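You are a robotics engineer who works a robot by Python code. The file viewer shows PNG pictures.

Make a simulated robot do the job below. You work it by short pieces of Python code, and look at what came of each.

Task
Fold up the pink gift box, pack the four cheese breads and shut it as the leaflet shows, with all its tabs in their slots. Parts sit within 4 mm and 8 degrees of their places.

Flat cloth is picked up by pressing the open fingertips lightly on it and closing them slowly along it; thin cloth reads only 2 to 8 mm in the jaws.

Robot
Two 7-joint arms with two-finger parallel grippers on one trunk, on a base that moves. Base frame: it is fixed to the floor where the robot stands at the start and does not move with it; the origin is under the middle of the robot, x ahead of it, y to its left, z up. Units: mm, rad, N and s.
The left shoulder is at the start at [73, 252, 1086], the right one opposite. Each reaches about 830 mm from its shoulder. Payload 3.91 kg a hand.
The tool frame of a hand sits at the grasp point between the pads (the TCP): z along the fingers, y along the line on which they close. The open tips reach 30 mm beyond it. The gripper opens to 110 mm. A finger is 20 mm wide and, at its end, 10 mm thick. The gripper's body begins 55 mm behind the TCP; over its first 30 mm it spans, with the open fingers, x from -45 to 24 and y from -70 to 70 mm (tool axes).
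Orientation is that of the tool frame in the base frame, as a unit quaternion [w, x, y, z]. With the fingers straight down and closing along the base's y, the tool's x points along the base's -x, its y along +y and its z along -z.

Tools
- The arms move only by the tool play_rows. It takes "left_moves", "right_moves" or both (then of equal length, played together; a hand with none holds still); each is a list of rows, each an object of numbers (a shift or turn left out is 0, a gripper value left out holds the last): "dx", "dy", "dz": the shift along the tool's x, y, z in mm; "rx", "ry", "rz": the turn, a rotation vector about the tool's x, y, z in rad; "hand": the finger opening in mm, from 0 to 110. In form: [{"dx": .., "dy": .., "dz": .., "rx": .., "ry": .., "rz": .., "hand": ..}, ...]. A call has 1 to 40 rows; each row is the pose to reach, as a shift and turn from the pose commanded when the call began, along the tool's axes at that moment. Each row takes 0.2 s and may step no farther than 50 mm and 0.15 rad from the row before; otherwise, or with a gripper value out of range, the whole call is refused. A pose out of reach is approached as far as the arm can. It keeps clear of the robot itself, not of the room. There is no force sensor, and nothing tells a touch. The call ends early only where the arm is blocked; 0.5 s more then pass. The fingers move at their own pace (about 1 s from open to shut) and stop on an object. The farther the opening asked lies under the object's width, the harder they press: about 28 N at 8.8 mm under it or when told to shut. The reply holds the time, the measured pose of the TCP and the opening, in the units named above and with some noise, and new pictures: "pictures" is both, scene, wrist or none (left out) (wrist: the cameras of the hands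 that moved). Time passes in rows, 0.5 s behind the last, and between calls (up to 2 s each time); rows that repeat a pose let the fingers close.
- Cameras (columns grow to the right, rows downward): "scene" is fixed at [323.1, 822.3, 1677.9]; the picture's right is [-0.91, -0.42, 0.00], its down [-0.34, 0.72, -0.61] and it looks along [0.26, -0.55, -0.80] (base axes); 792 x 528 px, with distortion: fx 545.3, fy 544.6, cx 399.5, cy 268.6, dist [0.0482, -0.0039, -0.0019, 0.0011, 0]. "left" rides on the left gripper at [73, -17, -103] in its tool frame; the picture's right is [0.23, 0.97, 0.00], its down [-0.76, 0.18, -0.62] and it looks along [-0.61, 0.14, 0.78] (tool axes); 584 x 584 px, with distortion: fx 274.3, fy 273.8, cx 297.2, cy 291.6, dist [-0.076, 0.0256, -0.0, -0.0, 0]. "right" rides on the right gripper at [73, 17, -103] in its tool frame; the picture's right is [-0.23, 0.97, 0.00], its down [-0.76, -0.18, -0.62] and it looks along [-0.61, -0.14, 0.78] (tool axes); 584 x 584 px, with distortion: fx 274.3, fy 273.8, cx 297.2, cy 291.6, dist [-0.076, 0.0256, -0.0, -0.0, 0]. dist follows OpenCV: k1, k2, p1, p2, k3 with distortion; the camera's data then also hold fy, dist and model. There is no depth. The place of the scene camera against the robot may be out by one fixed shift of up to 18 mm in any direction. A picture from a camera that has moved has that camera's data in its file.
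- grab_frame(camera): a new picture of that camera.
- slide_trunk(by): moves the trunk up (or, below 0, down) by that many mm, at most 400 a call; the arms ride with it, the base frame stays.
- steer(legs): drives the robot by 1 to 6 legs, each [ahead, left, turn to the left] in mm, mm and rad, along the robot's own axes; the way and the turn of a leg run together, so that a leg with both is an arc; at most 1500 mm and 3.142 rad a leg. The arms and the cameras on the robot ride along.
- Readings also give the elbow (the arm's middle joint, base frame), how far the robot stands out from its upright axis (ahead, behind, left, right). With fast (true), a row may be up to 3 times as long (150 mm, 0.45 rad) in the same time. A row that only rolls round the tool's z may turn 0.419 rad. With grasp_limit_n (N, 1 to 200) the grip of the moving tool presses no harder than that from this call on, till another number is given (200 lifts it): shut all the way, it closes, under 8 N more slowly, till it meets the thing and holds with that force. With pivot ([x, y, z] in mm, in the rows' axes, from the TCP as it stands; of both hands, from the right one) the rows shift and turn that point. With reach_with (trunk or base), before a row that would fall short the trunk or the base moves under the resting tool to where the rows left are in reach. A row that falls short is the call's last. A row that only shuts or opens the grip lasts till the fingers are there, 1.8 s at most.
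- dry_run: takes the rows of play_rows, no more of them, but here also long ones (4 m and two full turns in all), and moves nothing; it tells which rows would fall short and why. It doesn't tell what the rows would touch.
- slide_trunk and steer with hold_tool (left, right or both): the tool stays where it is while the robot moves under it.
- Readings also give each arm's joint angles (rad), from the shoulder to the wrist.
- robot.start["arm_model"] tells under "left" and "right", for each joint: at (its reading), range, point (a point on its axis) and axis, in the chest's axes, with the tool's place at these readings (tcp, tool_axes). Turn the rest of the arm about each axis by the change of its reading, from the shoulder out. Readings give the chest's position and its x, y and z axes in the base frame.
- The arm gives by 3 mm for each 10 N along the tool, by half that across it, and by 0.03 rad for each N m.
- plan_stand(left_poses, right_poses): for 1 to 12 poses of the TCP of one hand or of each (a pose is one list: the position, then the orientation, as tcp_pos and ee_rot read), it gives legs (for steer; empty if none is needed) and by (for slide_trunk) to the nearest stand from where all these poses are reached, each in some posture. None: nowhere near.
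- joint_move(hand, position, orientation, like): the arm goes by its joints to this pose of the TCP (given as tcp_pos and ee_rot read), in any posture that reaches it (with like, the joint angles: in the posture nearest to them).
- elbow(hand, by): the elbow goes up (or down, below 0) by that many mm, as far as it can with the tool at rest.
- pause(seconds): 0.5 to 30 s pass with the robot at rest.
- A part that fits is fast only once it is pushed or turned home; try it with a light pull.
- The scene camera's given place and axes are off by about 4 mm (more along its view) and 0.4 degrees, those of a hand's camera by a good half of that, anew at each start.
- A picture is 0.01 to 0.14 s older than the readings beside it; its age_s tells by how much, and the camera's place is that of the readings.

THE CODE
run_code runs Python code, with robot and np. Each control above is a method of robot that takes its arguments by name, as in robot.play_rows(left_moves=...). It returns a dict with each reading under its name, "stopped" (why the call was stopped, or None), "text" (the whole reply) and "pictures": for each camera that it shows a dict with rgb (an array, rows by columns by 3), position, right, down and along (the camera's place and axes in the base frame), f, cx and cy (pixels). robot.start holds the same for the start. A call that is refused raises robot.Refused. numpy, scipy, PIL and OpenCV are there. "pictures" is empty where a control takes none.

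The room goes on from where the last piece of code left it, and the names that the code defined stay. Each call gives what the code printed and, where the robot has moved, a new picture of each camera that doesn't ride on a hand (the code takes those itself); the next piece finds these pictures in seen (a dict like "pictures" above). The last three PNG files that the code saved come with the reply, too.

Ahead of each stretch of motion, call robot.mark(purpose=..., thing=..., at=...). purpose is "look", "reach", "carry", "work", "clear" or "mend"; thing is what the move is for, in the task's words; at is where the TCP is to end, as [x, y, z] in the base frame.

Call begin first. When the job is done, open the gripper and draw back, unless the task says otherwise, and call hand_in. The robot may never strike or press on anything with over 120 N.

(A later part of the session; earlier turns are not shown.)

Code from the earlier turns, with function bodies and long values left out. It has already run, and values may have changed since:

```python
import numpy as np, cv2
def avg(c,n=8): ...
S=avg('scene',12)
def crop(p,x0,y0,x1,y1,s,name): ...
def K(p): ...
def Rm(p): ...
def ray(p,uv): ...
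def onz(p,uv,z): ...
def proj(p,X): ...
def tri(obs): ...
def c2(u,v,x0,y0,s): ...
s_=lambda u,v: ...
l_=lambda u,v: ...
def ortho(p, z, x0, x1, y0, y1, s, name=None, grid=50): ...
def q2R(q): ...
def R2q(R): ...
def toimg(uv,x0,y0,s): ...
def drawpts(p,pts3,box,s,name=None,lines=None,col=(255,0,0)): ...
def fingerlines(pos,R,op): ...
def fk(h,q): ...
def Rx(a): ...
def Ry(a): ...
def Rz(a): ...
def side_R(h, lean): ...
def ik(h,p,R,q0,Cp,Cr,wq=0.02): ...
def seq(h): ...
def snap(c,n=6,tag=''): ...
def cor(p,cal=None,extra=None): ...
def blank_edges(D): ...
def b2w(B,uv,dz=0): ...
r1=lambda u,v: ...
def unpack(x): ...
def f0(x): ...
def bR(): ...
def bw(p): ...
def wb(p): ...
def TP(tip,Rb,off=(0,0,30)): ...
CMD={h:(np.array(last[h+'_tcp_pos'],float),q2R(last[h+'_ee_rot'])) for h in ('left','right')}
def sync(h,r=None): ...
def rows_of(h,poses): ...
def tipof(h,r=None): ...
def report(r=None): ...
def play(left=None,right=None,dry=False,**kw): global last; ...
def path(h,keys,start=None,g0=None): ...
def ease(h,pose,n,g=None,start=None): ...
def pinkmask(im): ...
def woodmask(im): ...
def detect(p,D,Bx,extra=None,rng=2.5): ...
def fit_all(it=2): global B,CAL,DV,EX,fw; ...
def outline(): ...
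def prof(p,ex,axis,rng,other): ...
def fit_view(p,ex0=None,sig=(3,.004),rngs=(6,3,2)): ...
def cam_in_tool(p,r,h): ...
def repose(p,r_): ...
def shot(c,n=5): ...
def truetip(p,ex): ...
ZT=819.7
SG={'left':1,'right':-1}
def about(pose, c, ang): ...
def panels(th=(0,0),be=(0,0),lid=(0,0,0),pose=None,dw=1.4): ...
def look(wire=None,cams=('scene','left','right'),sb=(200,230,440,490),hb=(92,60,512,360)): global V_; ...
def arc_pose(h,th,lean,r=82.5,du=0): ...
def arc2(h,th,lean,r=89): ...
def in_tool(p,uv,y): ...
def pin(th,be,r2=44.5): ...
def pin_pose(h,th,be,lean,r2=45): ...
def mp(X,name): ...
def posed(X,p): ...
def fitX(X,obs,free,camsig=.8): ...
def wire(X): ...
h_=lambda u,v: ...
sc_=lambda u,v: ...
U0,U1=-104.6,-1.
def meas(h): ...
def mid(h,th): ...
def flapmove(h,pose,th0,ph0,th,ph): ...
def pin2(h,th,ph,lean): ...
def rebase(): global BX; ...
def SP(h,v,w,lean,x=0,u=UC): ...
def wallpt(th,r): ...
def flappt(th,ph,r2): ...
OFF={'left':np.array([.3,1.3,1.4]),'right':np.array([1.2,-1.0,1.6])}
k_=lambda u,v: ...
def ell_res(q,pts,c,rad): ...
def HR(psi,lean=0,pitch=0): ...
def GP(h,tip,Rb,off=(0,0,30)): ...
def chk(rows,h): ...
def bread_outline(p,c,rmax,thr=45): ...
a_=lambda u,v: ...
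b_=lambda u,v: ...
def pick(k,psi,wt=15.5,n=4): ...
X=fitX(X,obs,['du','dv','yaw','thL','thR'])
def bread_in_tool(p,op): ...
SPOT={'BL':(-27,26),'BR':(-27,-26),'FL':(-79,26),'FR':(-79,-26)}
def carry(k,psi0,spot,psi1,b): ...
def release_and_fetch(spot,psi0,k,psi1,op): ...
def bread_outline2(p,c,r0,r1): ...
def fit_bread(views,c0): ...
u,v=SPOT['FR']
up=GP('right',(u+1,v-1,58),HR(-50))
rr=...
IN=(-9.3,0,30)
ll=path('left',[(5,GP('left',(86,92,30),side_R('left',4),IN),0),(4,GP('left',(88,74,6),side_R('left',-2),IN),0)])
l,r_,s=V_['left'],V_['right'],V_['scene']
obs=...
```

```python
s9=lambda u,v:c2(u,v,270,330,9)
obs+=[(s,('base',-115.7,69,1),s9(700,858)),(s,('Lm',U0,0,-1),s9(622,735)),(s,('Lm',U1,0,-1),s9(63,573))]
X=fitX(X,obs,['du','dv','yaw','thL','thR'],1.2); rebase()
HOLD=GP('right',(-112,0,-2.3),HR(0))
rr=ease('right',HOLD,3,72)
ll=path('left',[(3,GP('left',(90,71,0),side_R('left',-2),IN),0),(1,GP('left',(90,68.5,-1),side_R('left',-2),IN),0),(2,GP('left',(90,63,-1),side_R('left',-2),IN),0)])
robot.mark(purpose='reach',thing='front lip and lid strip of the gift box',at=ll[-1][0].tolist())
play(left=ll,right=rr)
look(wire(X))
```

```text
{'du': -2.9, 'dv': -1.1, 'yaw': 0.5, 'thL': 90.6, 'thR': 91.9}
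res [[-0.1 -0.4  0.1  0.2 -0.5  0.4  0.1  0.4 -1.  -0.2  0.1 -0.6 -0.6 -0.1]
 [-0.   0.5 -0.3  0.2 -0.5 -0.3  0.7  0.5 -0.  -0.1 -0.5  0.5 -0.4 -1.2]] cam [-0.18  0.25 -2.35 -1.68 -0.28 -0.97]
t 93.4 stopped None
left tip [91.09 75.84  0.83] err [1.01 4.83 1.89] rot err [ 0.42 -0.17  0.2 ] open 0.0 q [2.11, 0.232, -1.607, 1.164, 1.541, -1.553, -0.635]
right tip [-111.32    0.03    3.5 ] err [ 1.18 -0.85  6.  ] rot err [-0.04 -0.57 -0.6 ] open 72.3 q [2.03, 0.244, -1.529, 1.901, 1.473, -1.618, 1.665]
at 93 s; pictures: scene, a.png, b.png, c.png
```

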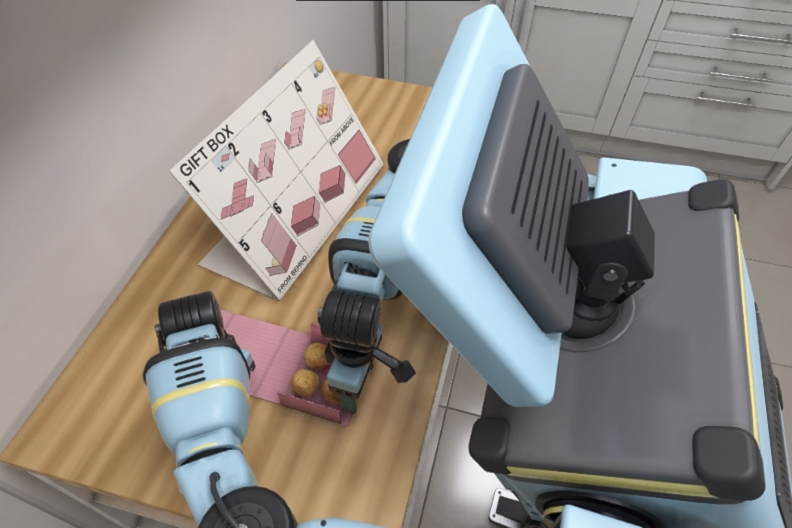

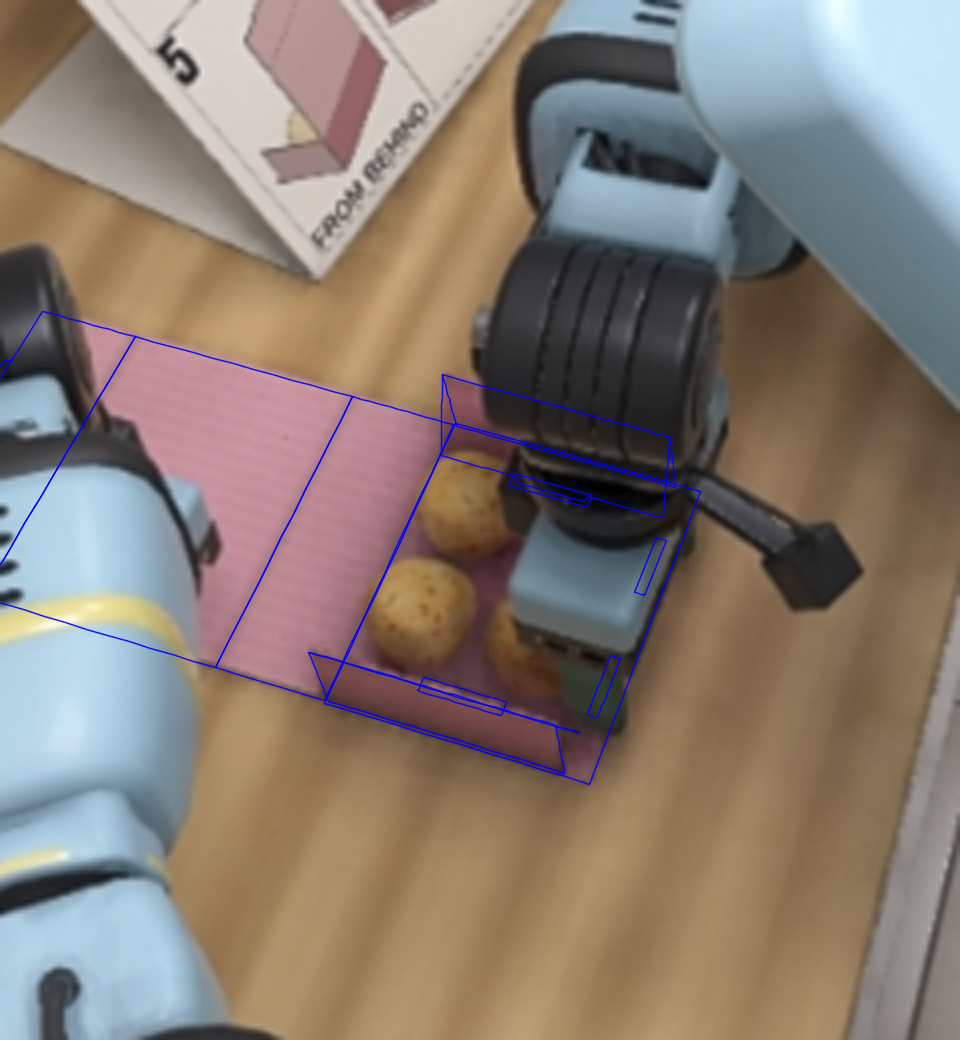

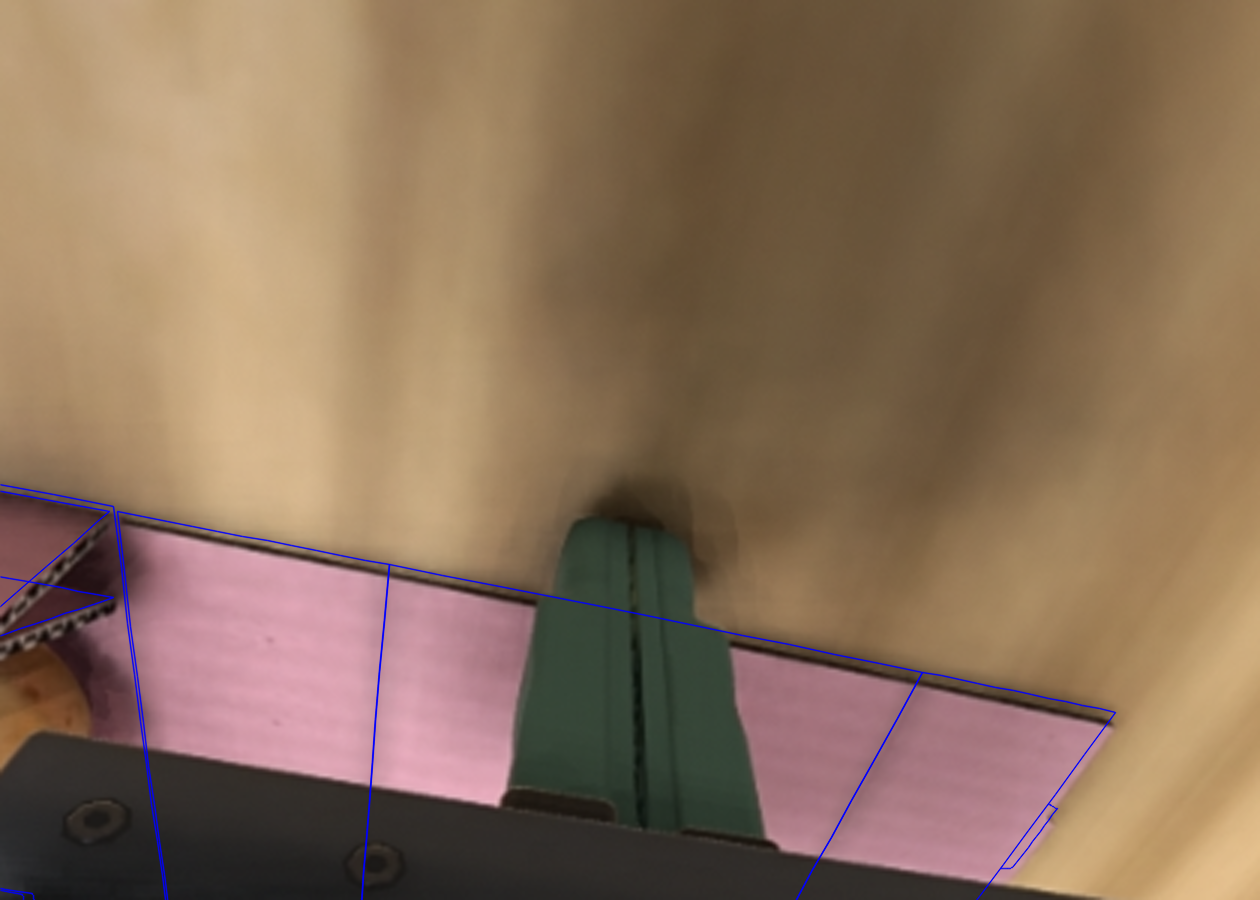

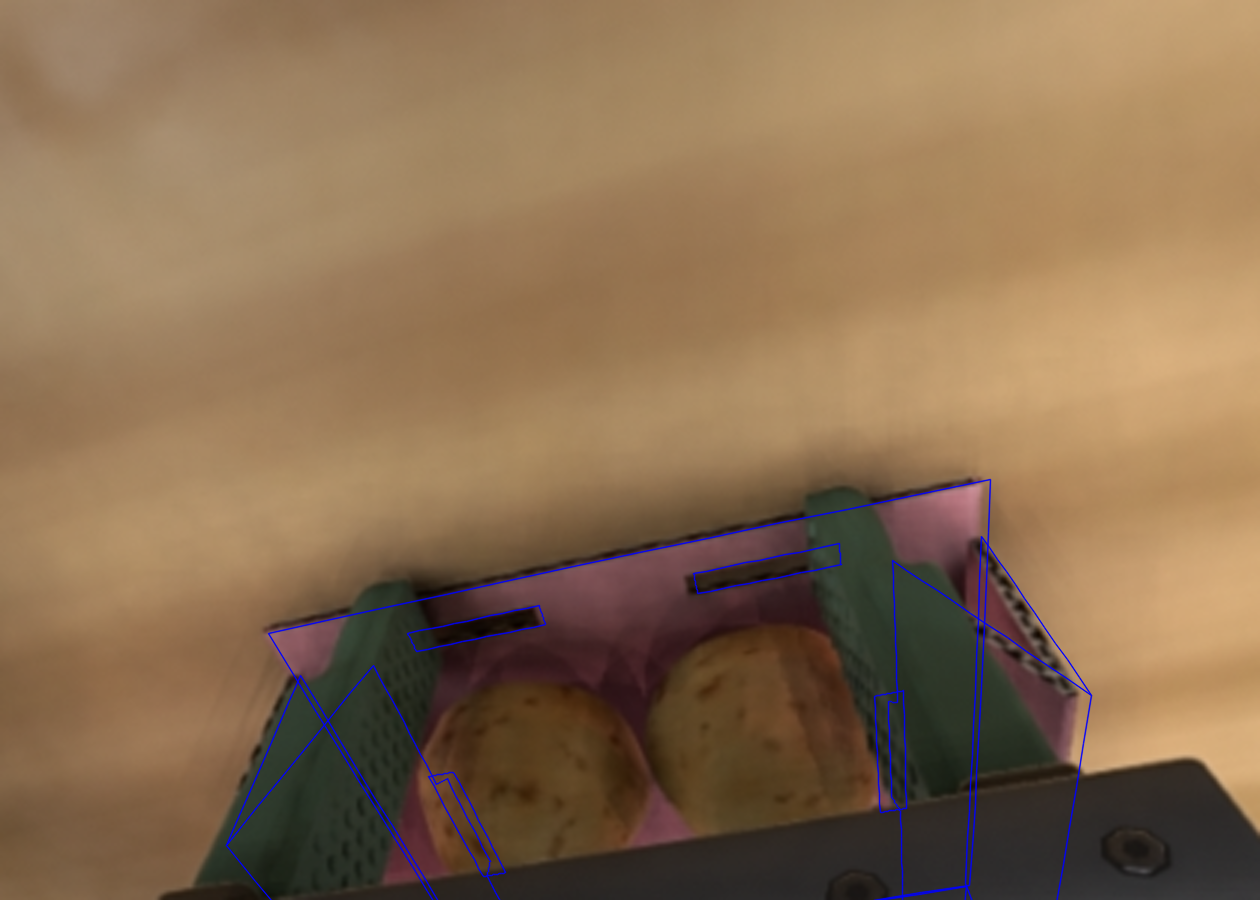

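```python
IN2=(-9.3,4,30)
def liftpose(a,pitch,r=93.5,v=62.5):
    a_=np.radians(a); return GP('left',(.5+r*np.cos(a_)+1.7*np.sin(a_),v,1.4+r*np.sin(a_)-1.7*np.cos(a_)),Ry(-pitch)@side_R('left',-2),IN2)
ll=[liftpose(a,p,r)+(0,) for a,p,r in ((1.5,1,93.5),(5,5,93.4),(10,9,93.2),(17,13,93),(24,17,92.6),(31,20,92.3),(36,22,92))]
print(chk(ll,'left'),wb(ll[-1][0]+ll[-1][1]@[0,0,-190]),wb(ll[-1][0]+ll[-1][1]@[-24,-70,-55]))
play(left=ll,dry=True)
robot.mark(purpose='work',thing='back wall of the gift box',at=ll[-1][0].tolist())
play(left=ll)
X.update(a1=32,a2=8)
look(wire(X),sb=(160,230,440,490))
```

```text
(7, array([11.49,  0.07])) [-10.26  62.62 256.36] [-24.31  43.34 104.27]
every row is in reach
t 95.9 stopped None
left tip [71.7  70.82 53.14] err [-0.5   0.55  0.6 ] rot err [-0.07 -0.2   0.04] open 0.0 q [2.218, 0.396, -1.644, 1.67, 1.265, -1.447, -0.262]
right tip [-111.37   -0.48    3.5 ] err [ 1.31 -1.37  6.  ] rot err [-0.02 -0.23 -0.48] open 71.9 q [2.028, 0.243, -1.529, 1.895, 1.477, -1.62, 1.66]
at 96 s; pictures: scene, a.png, b.png, c.png
```

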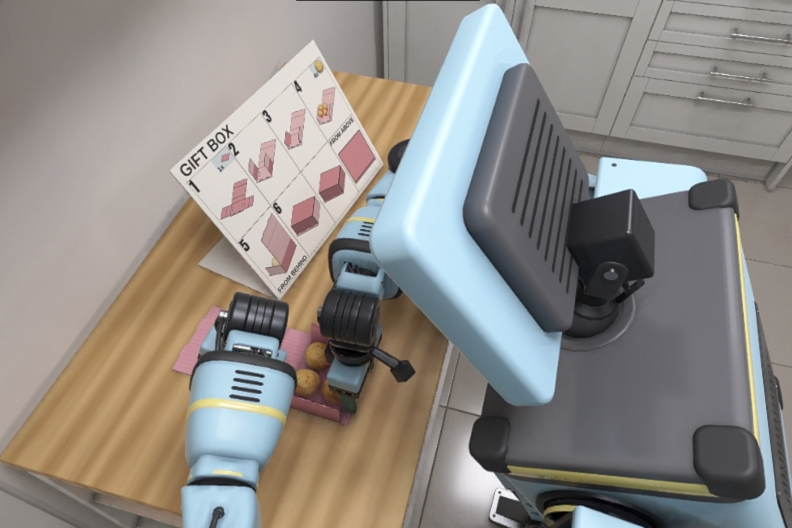

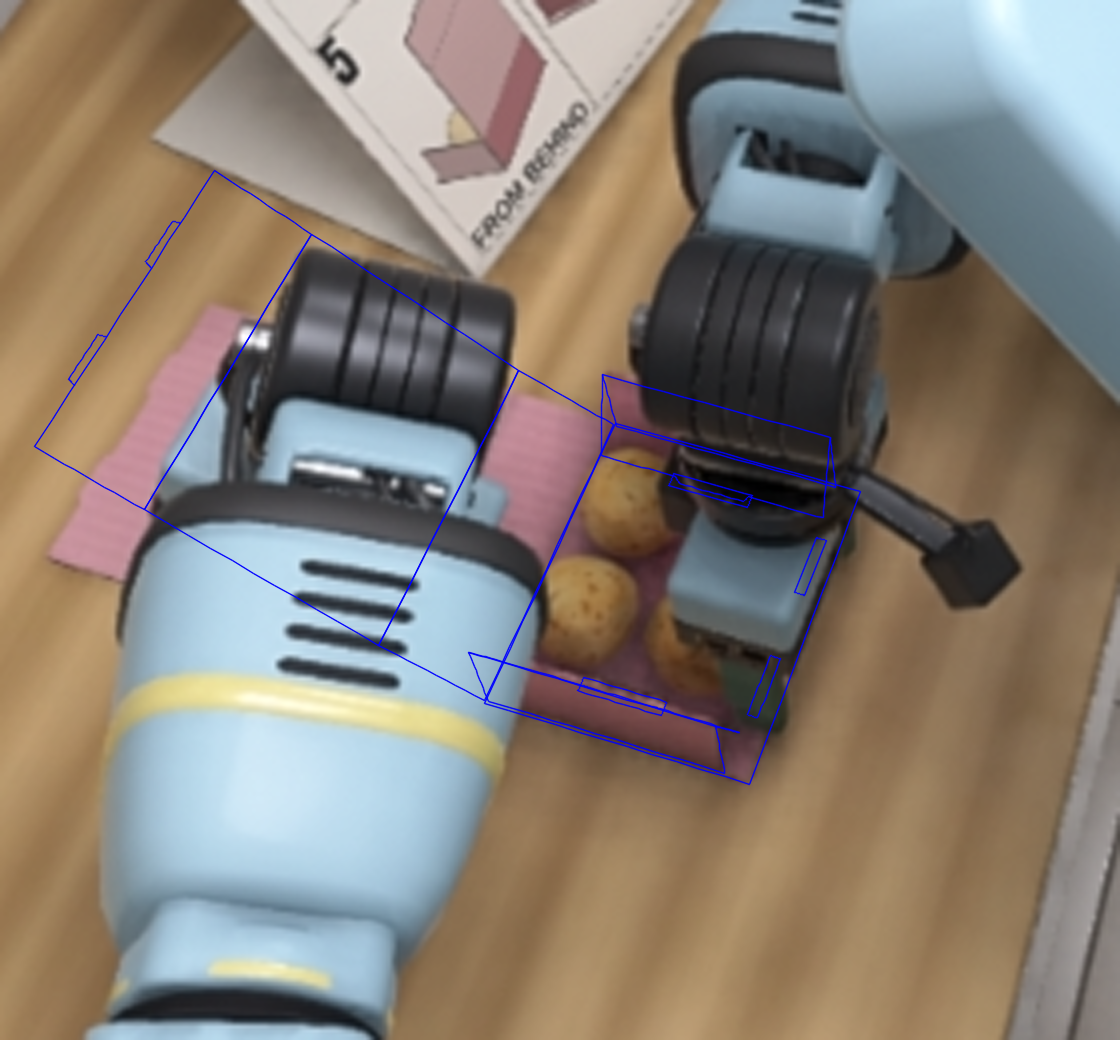

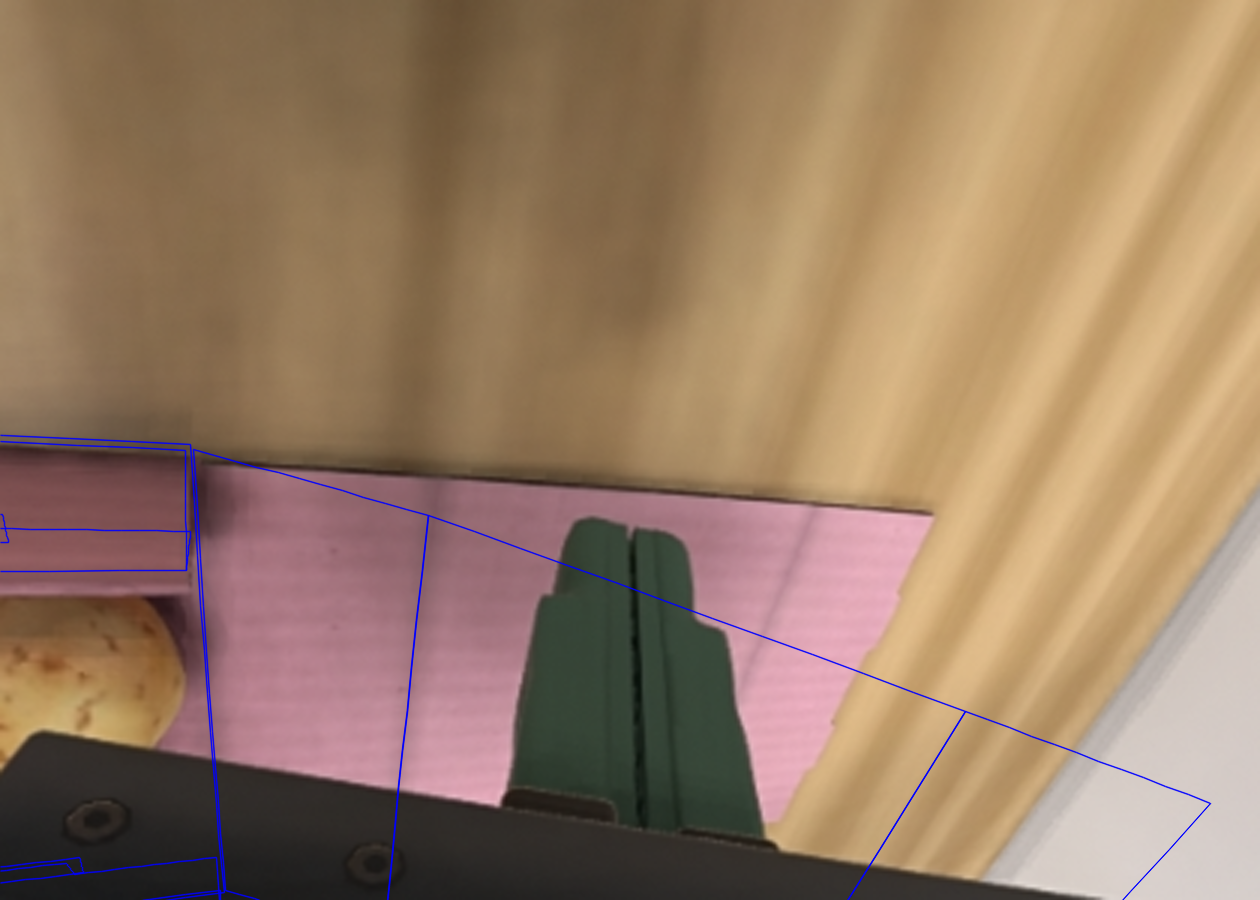

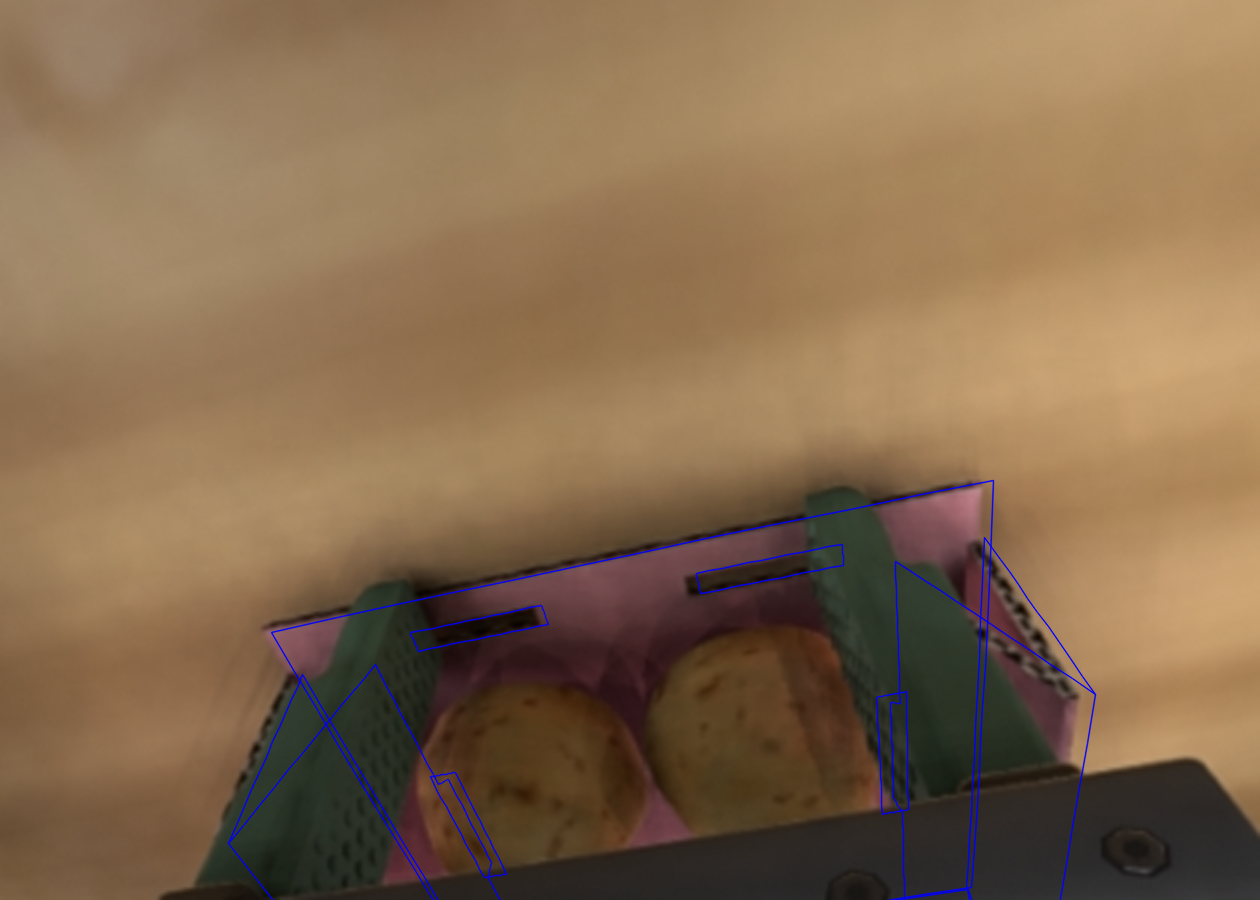

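```python
X.update(a1=0,a2=0)
l,r_,s=V_['left'],V_['right'],V_['scene']
sd_=lambda u,v:c2(u,v,160,230,4)
obs=[(r_,('base',-115.7,69,1),h_(980,484)),(r_,('base',-115.7,-69,1),h_(264,629)),(r_,('base',-109,15,1),h_(685,577)),(r_,('base',-104.5,15,1),h_(689,595)),(r_,('base',-109,-15,1),h_(537,607)),
(l,('front',68,47,1),h_(934,514)),(l,('back',68,49.1,1),h_(441,478)),(l,('lid',68,108,1),h_(813,506)),(l,('Lw',U1,2,-1),h_(197,462)),
(s,('front',-68,47,1),sd_(212,306)),(s,('front',68,47,1),sd_(50,557)),(s,('base',-115.7,69,1),sd_(750,786))]
X=fitX(X,obs,['du','dv','yaw'],1.5); rebase()
A_=onz(cor(S),np.array([279,299.]),ZT+1); B_=onz(cor(S),np.array([384,164.]),ZT+1); e=(B_-A_)/np.linalg.norm(B_-A_)
d=ray(cor(S),np.array([169.5,168])); o_=cor(S)['position']; T_=o_+d*((A_-o_)@e)/(d@e); print(wb(A_),wb(B_),wb(T_),np.linalg.norm(T_-A_))
nrm=np.cross(e,T_-A_); nrm/=np.linalg.norm(nrm); nrm*=np.sign(nrm[2])
RS=78
rp=GP('right',(RS,-66,0),side_R('right',-2),IN)
for nm,pt in (('tip',(10,10,30)),('tip',(10,-10,30)),('body',(24,70,-55)),('body',(24,-70,-55)),('cam',(90,35,-103)),('cam',(90,0,-103)),('wrist',(40,55,-190)),('wrist',(40,-55,-190))):
    P_=rp[0]+rp[1]@pt; print(nm,wb(P_),'off board',round((P_-A_)@nrm),'along',round((P_-A_)@e))
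```

```text
{'du': -1.5, 'dv': -1.1, 'yaw': -0.7}
res [[ 0.4 -0.3  0.5  0.5 -1.2 -0.2 -0.   1.  -0.8 -0.3 -1.1  0.2]
 [ 0.6  0.1 -0.5  0.1 -0.5  0.2  0.2 -0.2 -0.3 -1.2 -0.  -1.4]] cam [ 0.93 -0.3  -2.92 -0.97 -0.18 -2.78]
[  95.02 -119.66    1.  ] [  28.91 -533.37    1.  ] [ 241.57 -143.08  264.19] 302.15242003530636
tip [ 67.2  -84.39   0.47] off board 29 along -30
tip [ 87.2  -84.39   0.47] off board 11 along -34
body [  7.2  -95.41  85.91] off board 121 along -10
body [147.2  -95.41  85.91] off board 0 along -32
cam [  42.2  -159.7   136.18] off board 106 along 48
cam [  77.2  -159.7   136.18] off board 76 along 42
wrist [  22.2  -106.69  221.39] off board 173 along -1
wrist [ 132.2  -106.69  221.39] off board 78 along -19
at 96 s; pictures: none, as the robot has not moved
```

```python
RS=72
OFF['left']=np.array([.4,1.3,.6]); OFF['right']=np.array([1.0,-.9,0])
rr=path('right',[(2,GP('right',(-117,0,34),HR(2)),72),(2,GP('right',(-112,-16,70),HR(16)),0),(5,GP('right',(-5,-88,76),HR(56)),0),(4,GP('right',(RS-6,-90,36),HR(88)),0),(3,GP('right',(RS,-73.5,5),side_R('right',-2),IN),0)])
ll=path('left',[(7,GP('left',(RS+4,92,36),Ry(-6)@side_R('left',2),IN),0),(6,GP('left',(RS,78,14),side_R('left',-2),IN),0),(3,GP('left',(RS,73.5,5),side_R('left',-2),IN),0)])
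print(chk(rr,'right'),chk(ll,'left'))
play(left=ll,right=rr,dry=True)
robot.mark(purpose='mend',thing='lid strip of the gift box',at=rr[-1][0].tolist())
play(left=ll,right=rr,grasp_limit_n=25)
look(wire(X),sb=(160,230,440,490))
```

```text
(16, array([32.11,  0.14])) (16, array([7.54, 0.04]))
every row is in reach
t 99.6 stopped None
left tip [73.73 83.26  4.12] err [ 1.91  1.89 -0.61] rot err [-0.24 -0.44  0.14] open 0.0 q [2.108, 0.297, -1.606, 1.295, 1.539, -1.548, -0.585]
right tip [ 73.24 -82.8    4.92] err [ 2.3  -0.94 -0.41] rot err [0.06 0.12 0.14] open 0.0 q [2.046, 0.283, -1.499, 1.29, 1.464, -1.625, -0.555]
at 100 s; pictures: scene, a.png, b.png, c.png
```

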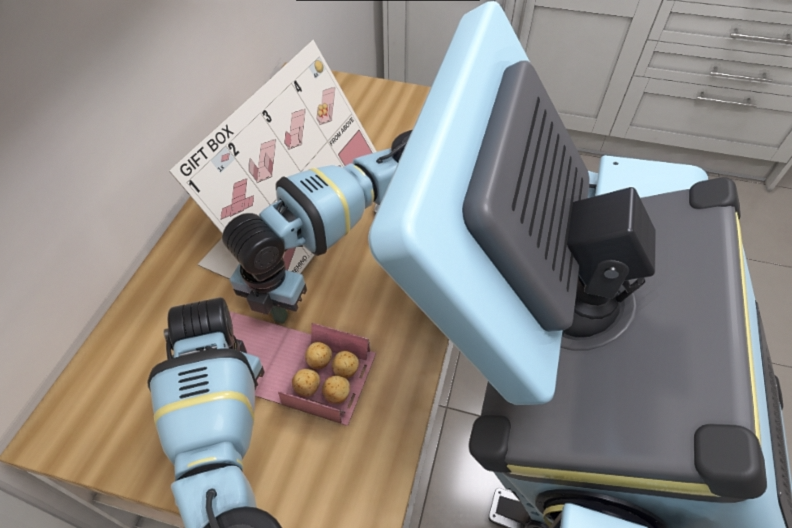

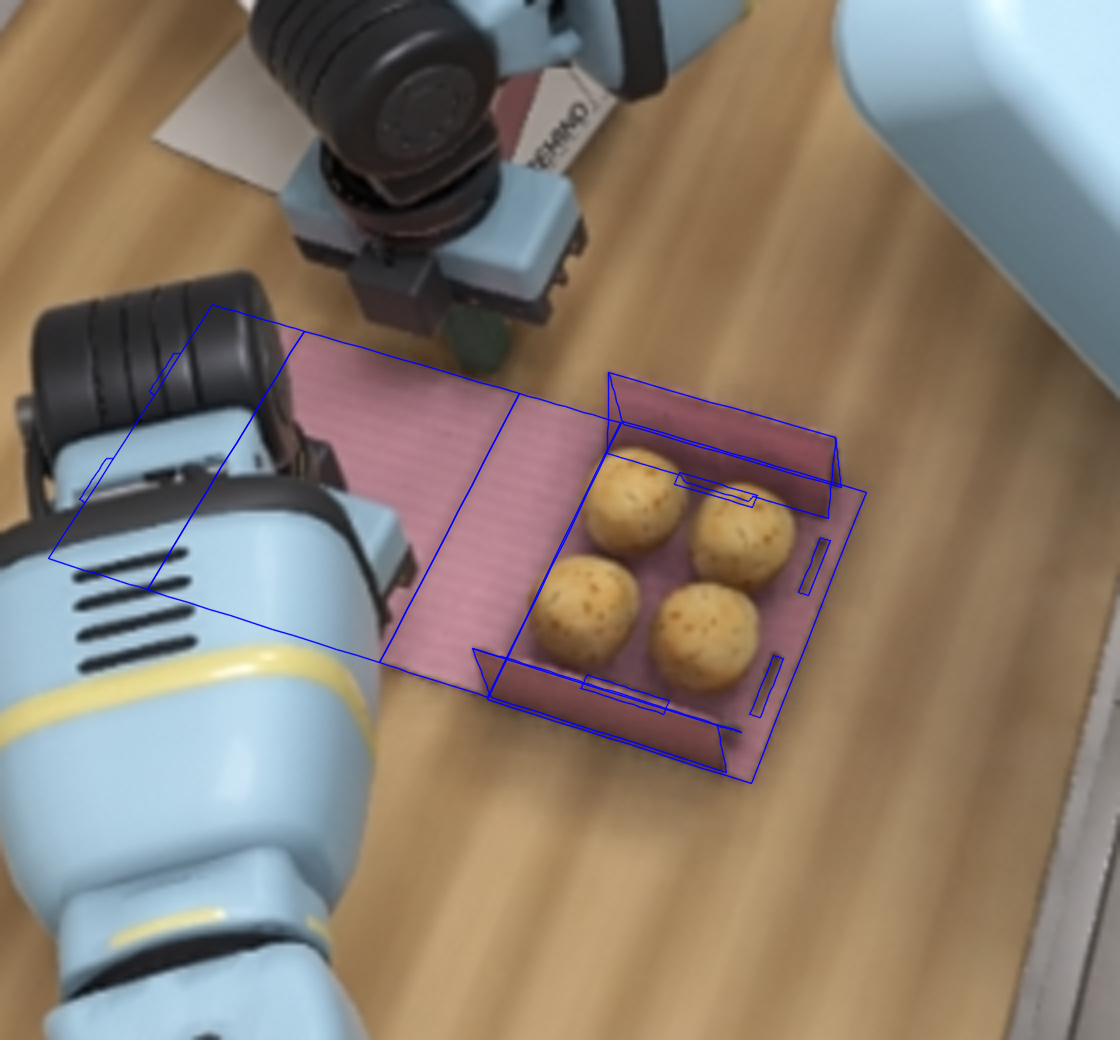

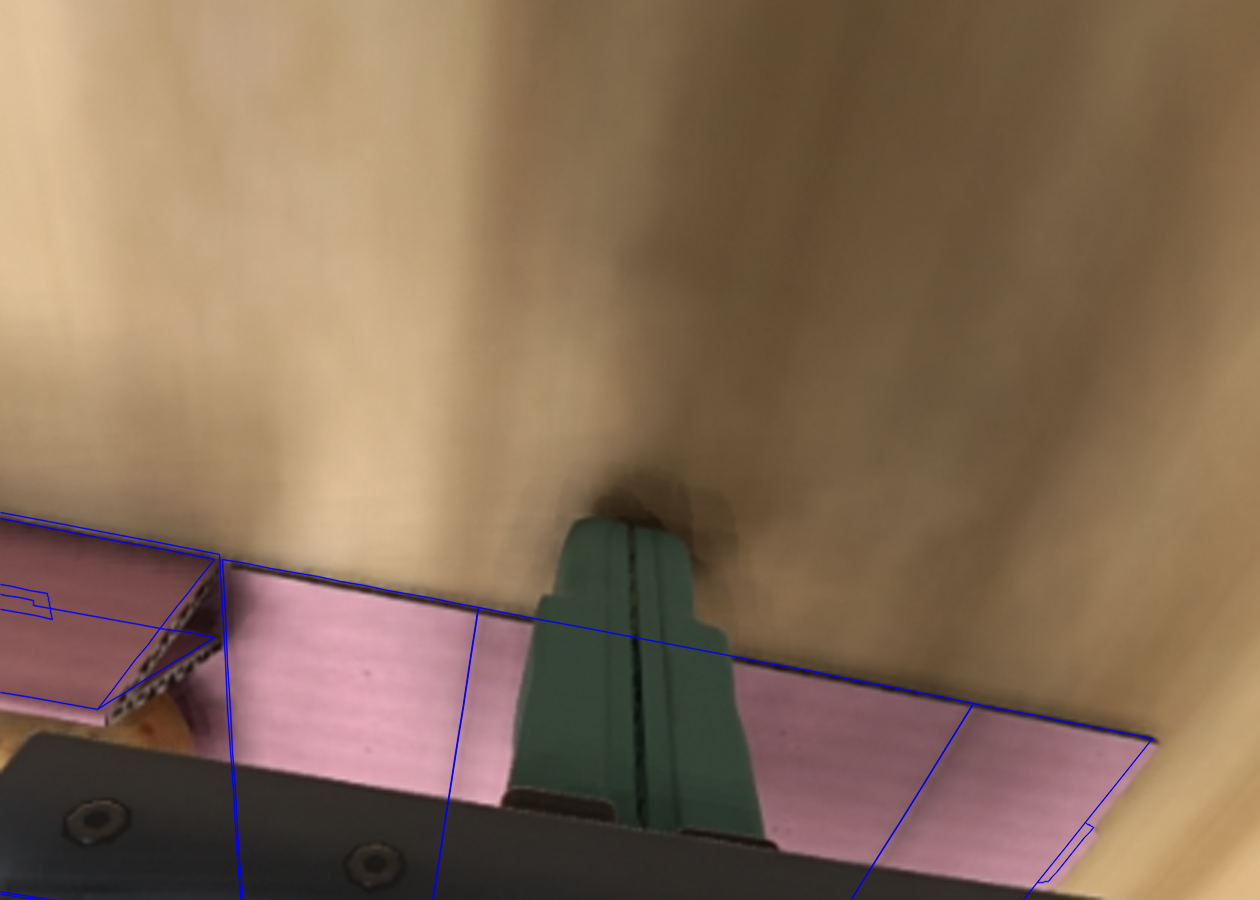

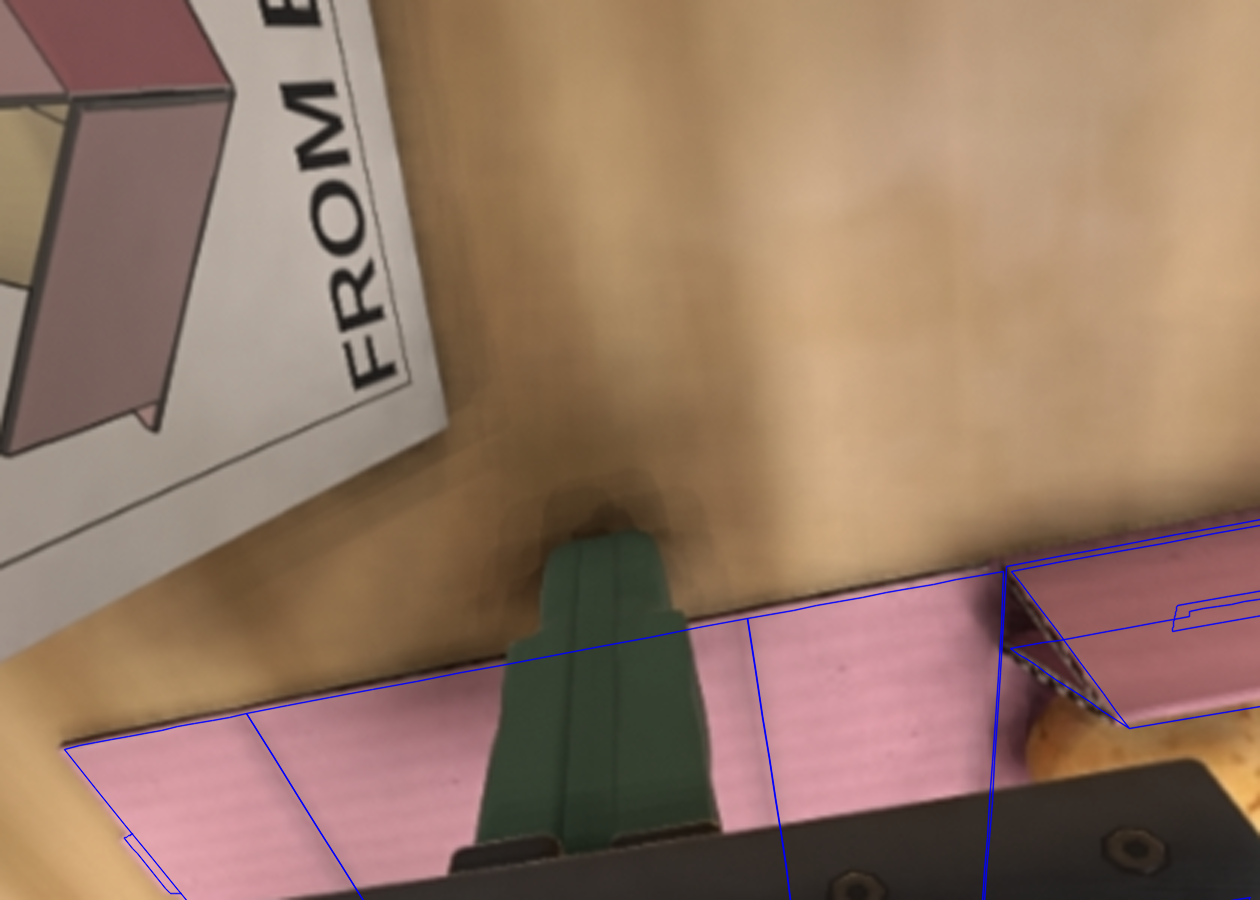

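```python
W0={'left':.4,'right':.5}
rows={h:path(h,[(2,GP(h,(RS,SG[h]*71,W0[h]),side_R(h,-2),IN),0),(2,GP(h,(RS,SG[h]*65.2,W0[h]),side_R(h,-2),IN),0)]) for h in SG}
robot.mark(purpose='reach',thing='lid strip of the gift box',at=rows['left'][-1][0].tolist())
play(left=rows['left'],right=rows['right'])
look(wire(X),cams=('left','right'))
```

```text
t 100.8 stopped None
left tip [73.84 78.46  1.22] err [2.09 5.13 1.09] rot err [ 0.25 -0.3   0.14] open 0.0 q [2.101, 0.278, -1.607, 1.279, 1.532, -1.55, -0.578]
right tip [ 70.99 -76.65   2.12] err [ 0.06 -2.92  1.29] rot err [-0.27  0.14 -0.02] open 0.0 q [2.037, 0.267, -1.501, 1.281, 1.454, -1.623, -0.546]
at 101 s; pictures: scene, a.png, b.png
```

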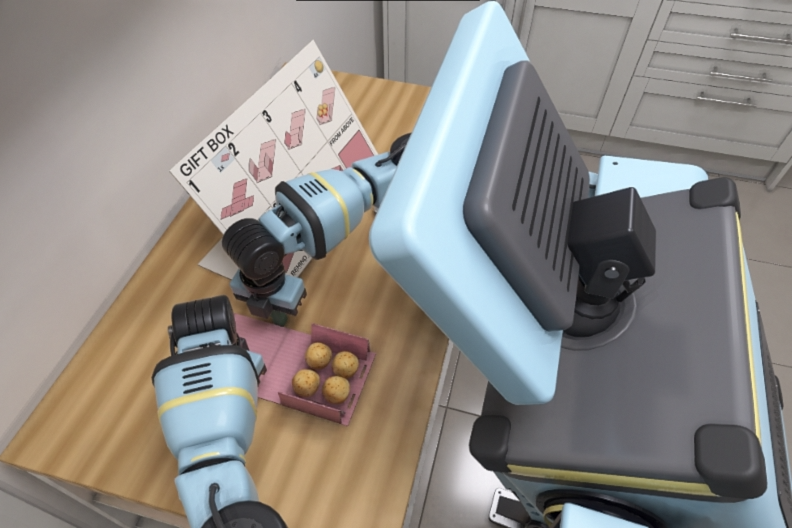

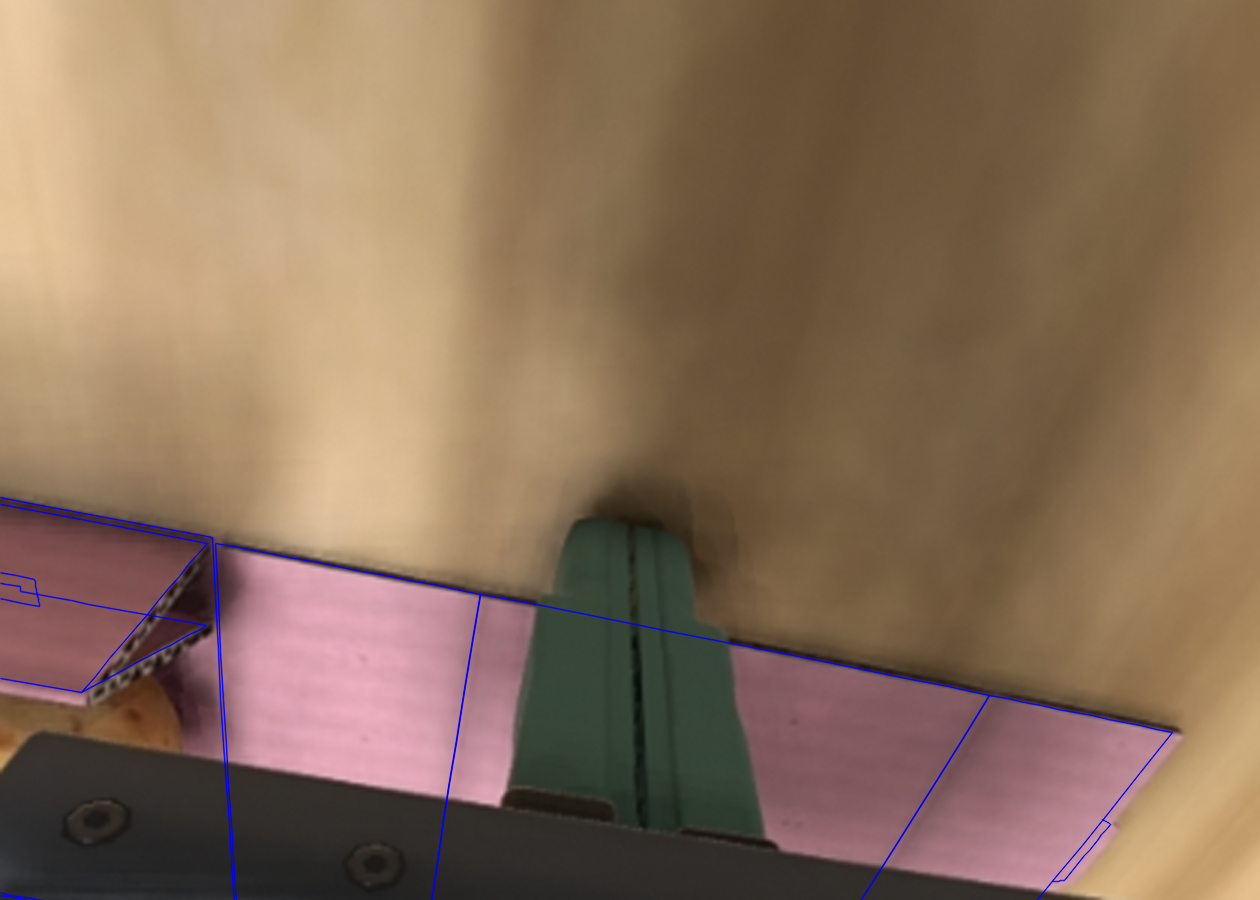

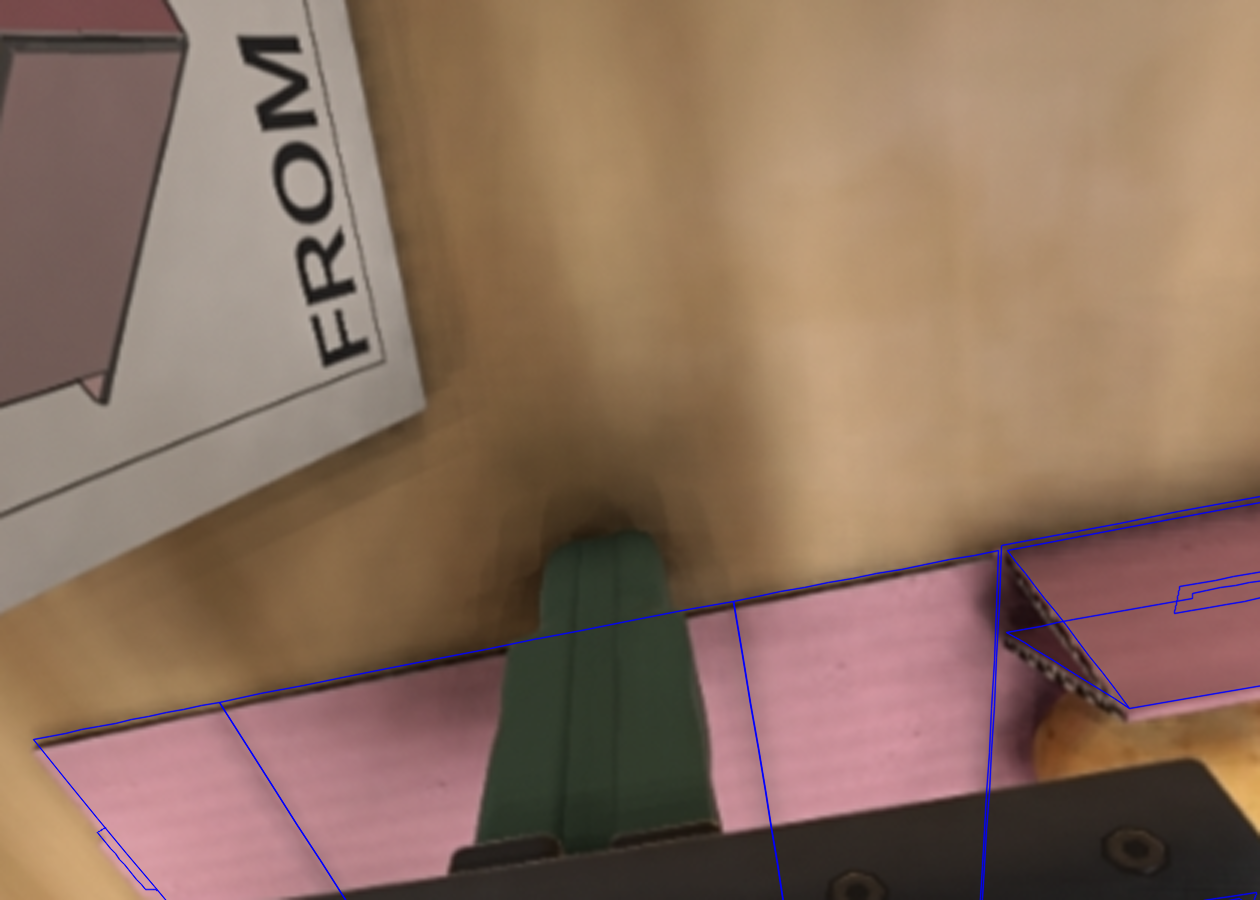

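```python
def lift2(h,a,pitch,r):
    a_=np.radians(a); dz=2.0-W0[h]
    return GP(h,(.5+r*np.cos(a_)+dz*np.sin(a_),SG[h]*65.2,2.0+r*np.sin(a_)-dz*np.cos(a_)),Ry(-pitch)@side_R(h,-2),IN)
pl=[(2,2),(7,7),(14,14),(22,21.5),(30,29),(38,36),(45,42),(50,46)]
rows={h:[lift2(h,a,p,71.5-a*.01)+(0,) for a,p in pl] for h in SG}
print(chk(rows['left'],'left')); p,R,_=rows['left'][-1]; print([wb(p+R@k) for k in ((24,-70,-55),(24,-70,-100),(0,0,-190))])
play(left=rows['left'],right=rows['right'],dry=True)
robot.mark(purpose='work',thing='back wall of the gift box',at=rows['left'][-1][0].tolist())
play(left=rows['left'],right=rows['right'])
X.update(a1=50,a2=0)
look(wire(X),sb=(160,230,440,490))
```

```text
(8, array([10.7 ,  0.13]))
[array([-63.61,  94.21,  64.22]), array([-95.96,  92.64,  95.46]), array([-111.43,   65.52,  207.72])]
every row is in reach
t 102.9 stopped None
left tip [48.14 77.79 54.63] err [ 1.47  4.32 -0.31] rot err [0.27 0.12 0.48] open 0.0 q [2.232, 0.461, -1.792, 2.056, 0.763, -1.478, 0.145]
right tip [ 47.36 -78.01  54.91] err [ 1.48 -4.17 -0.58] rot err [-0.29  0.45 -0.37] open 0.0 q [2.128, 0.45, -1.677, 2.049, 0.724, -1.581, 0.099]
at 103 s; pictures: scene, a.png, b.png, c.png
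```

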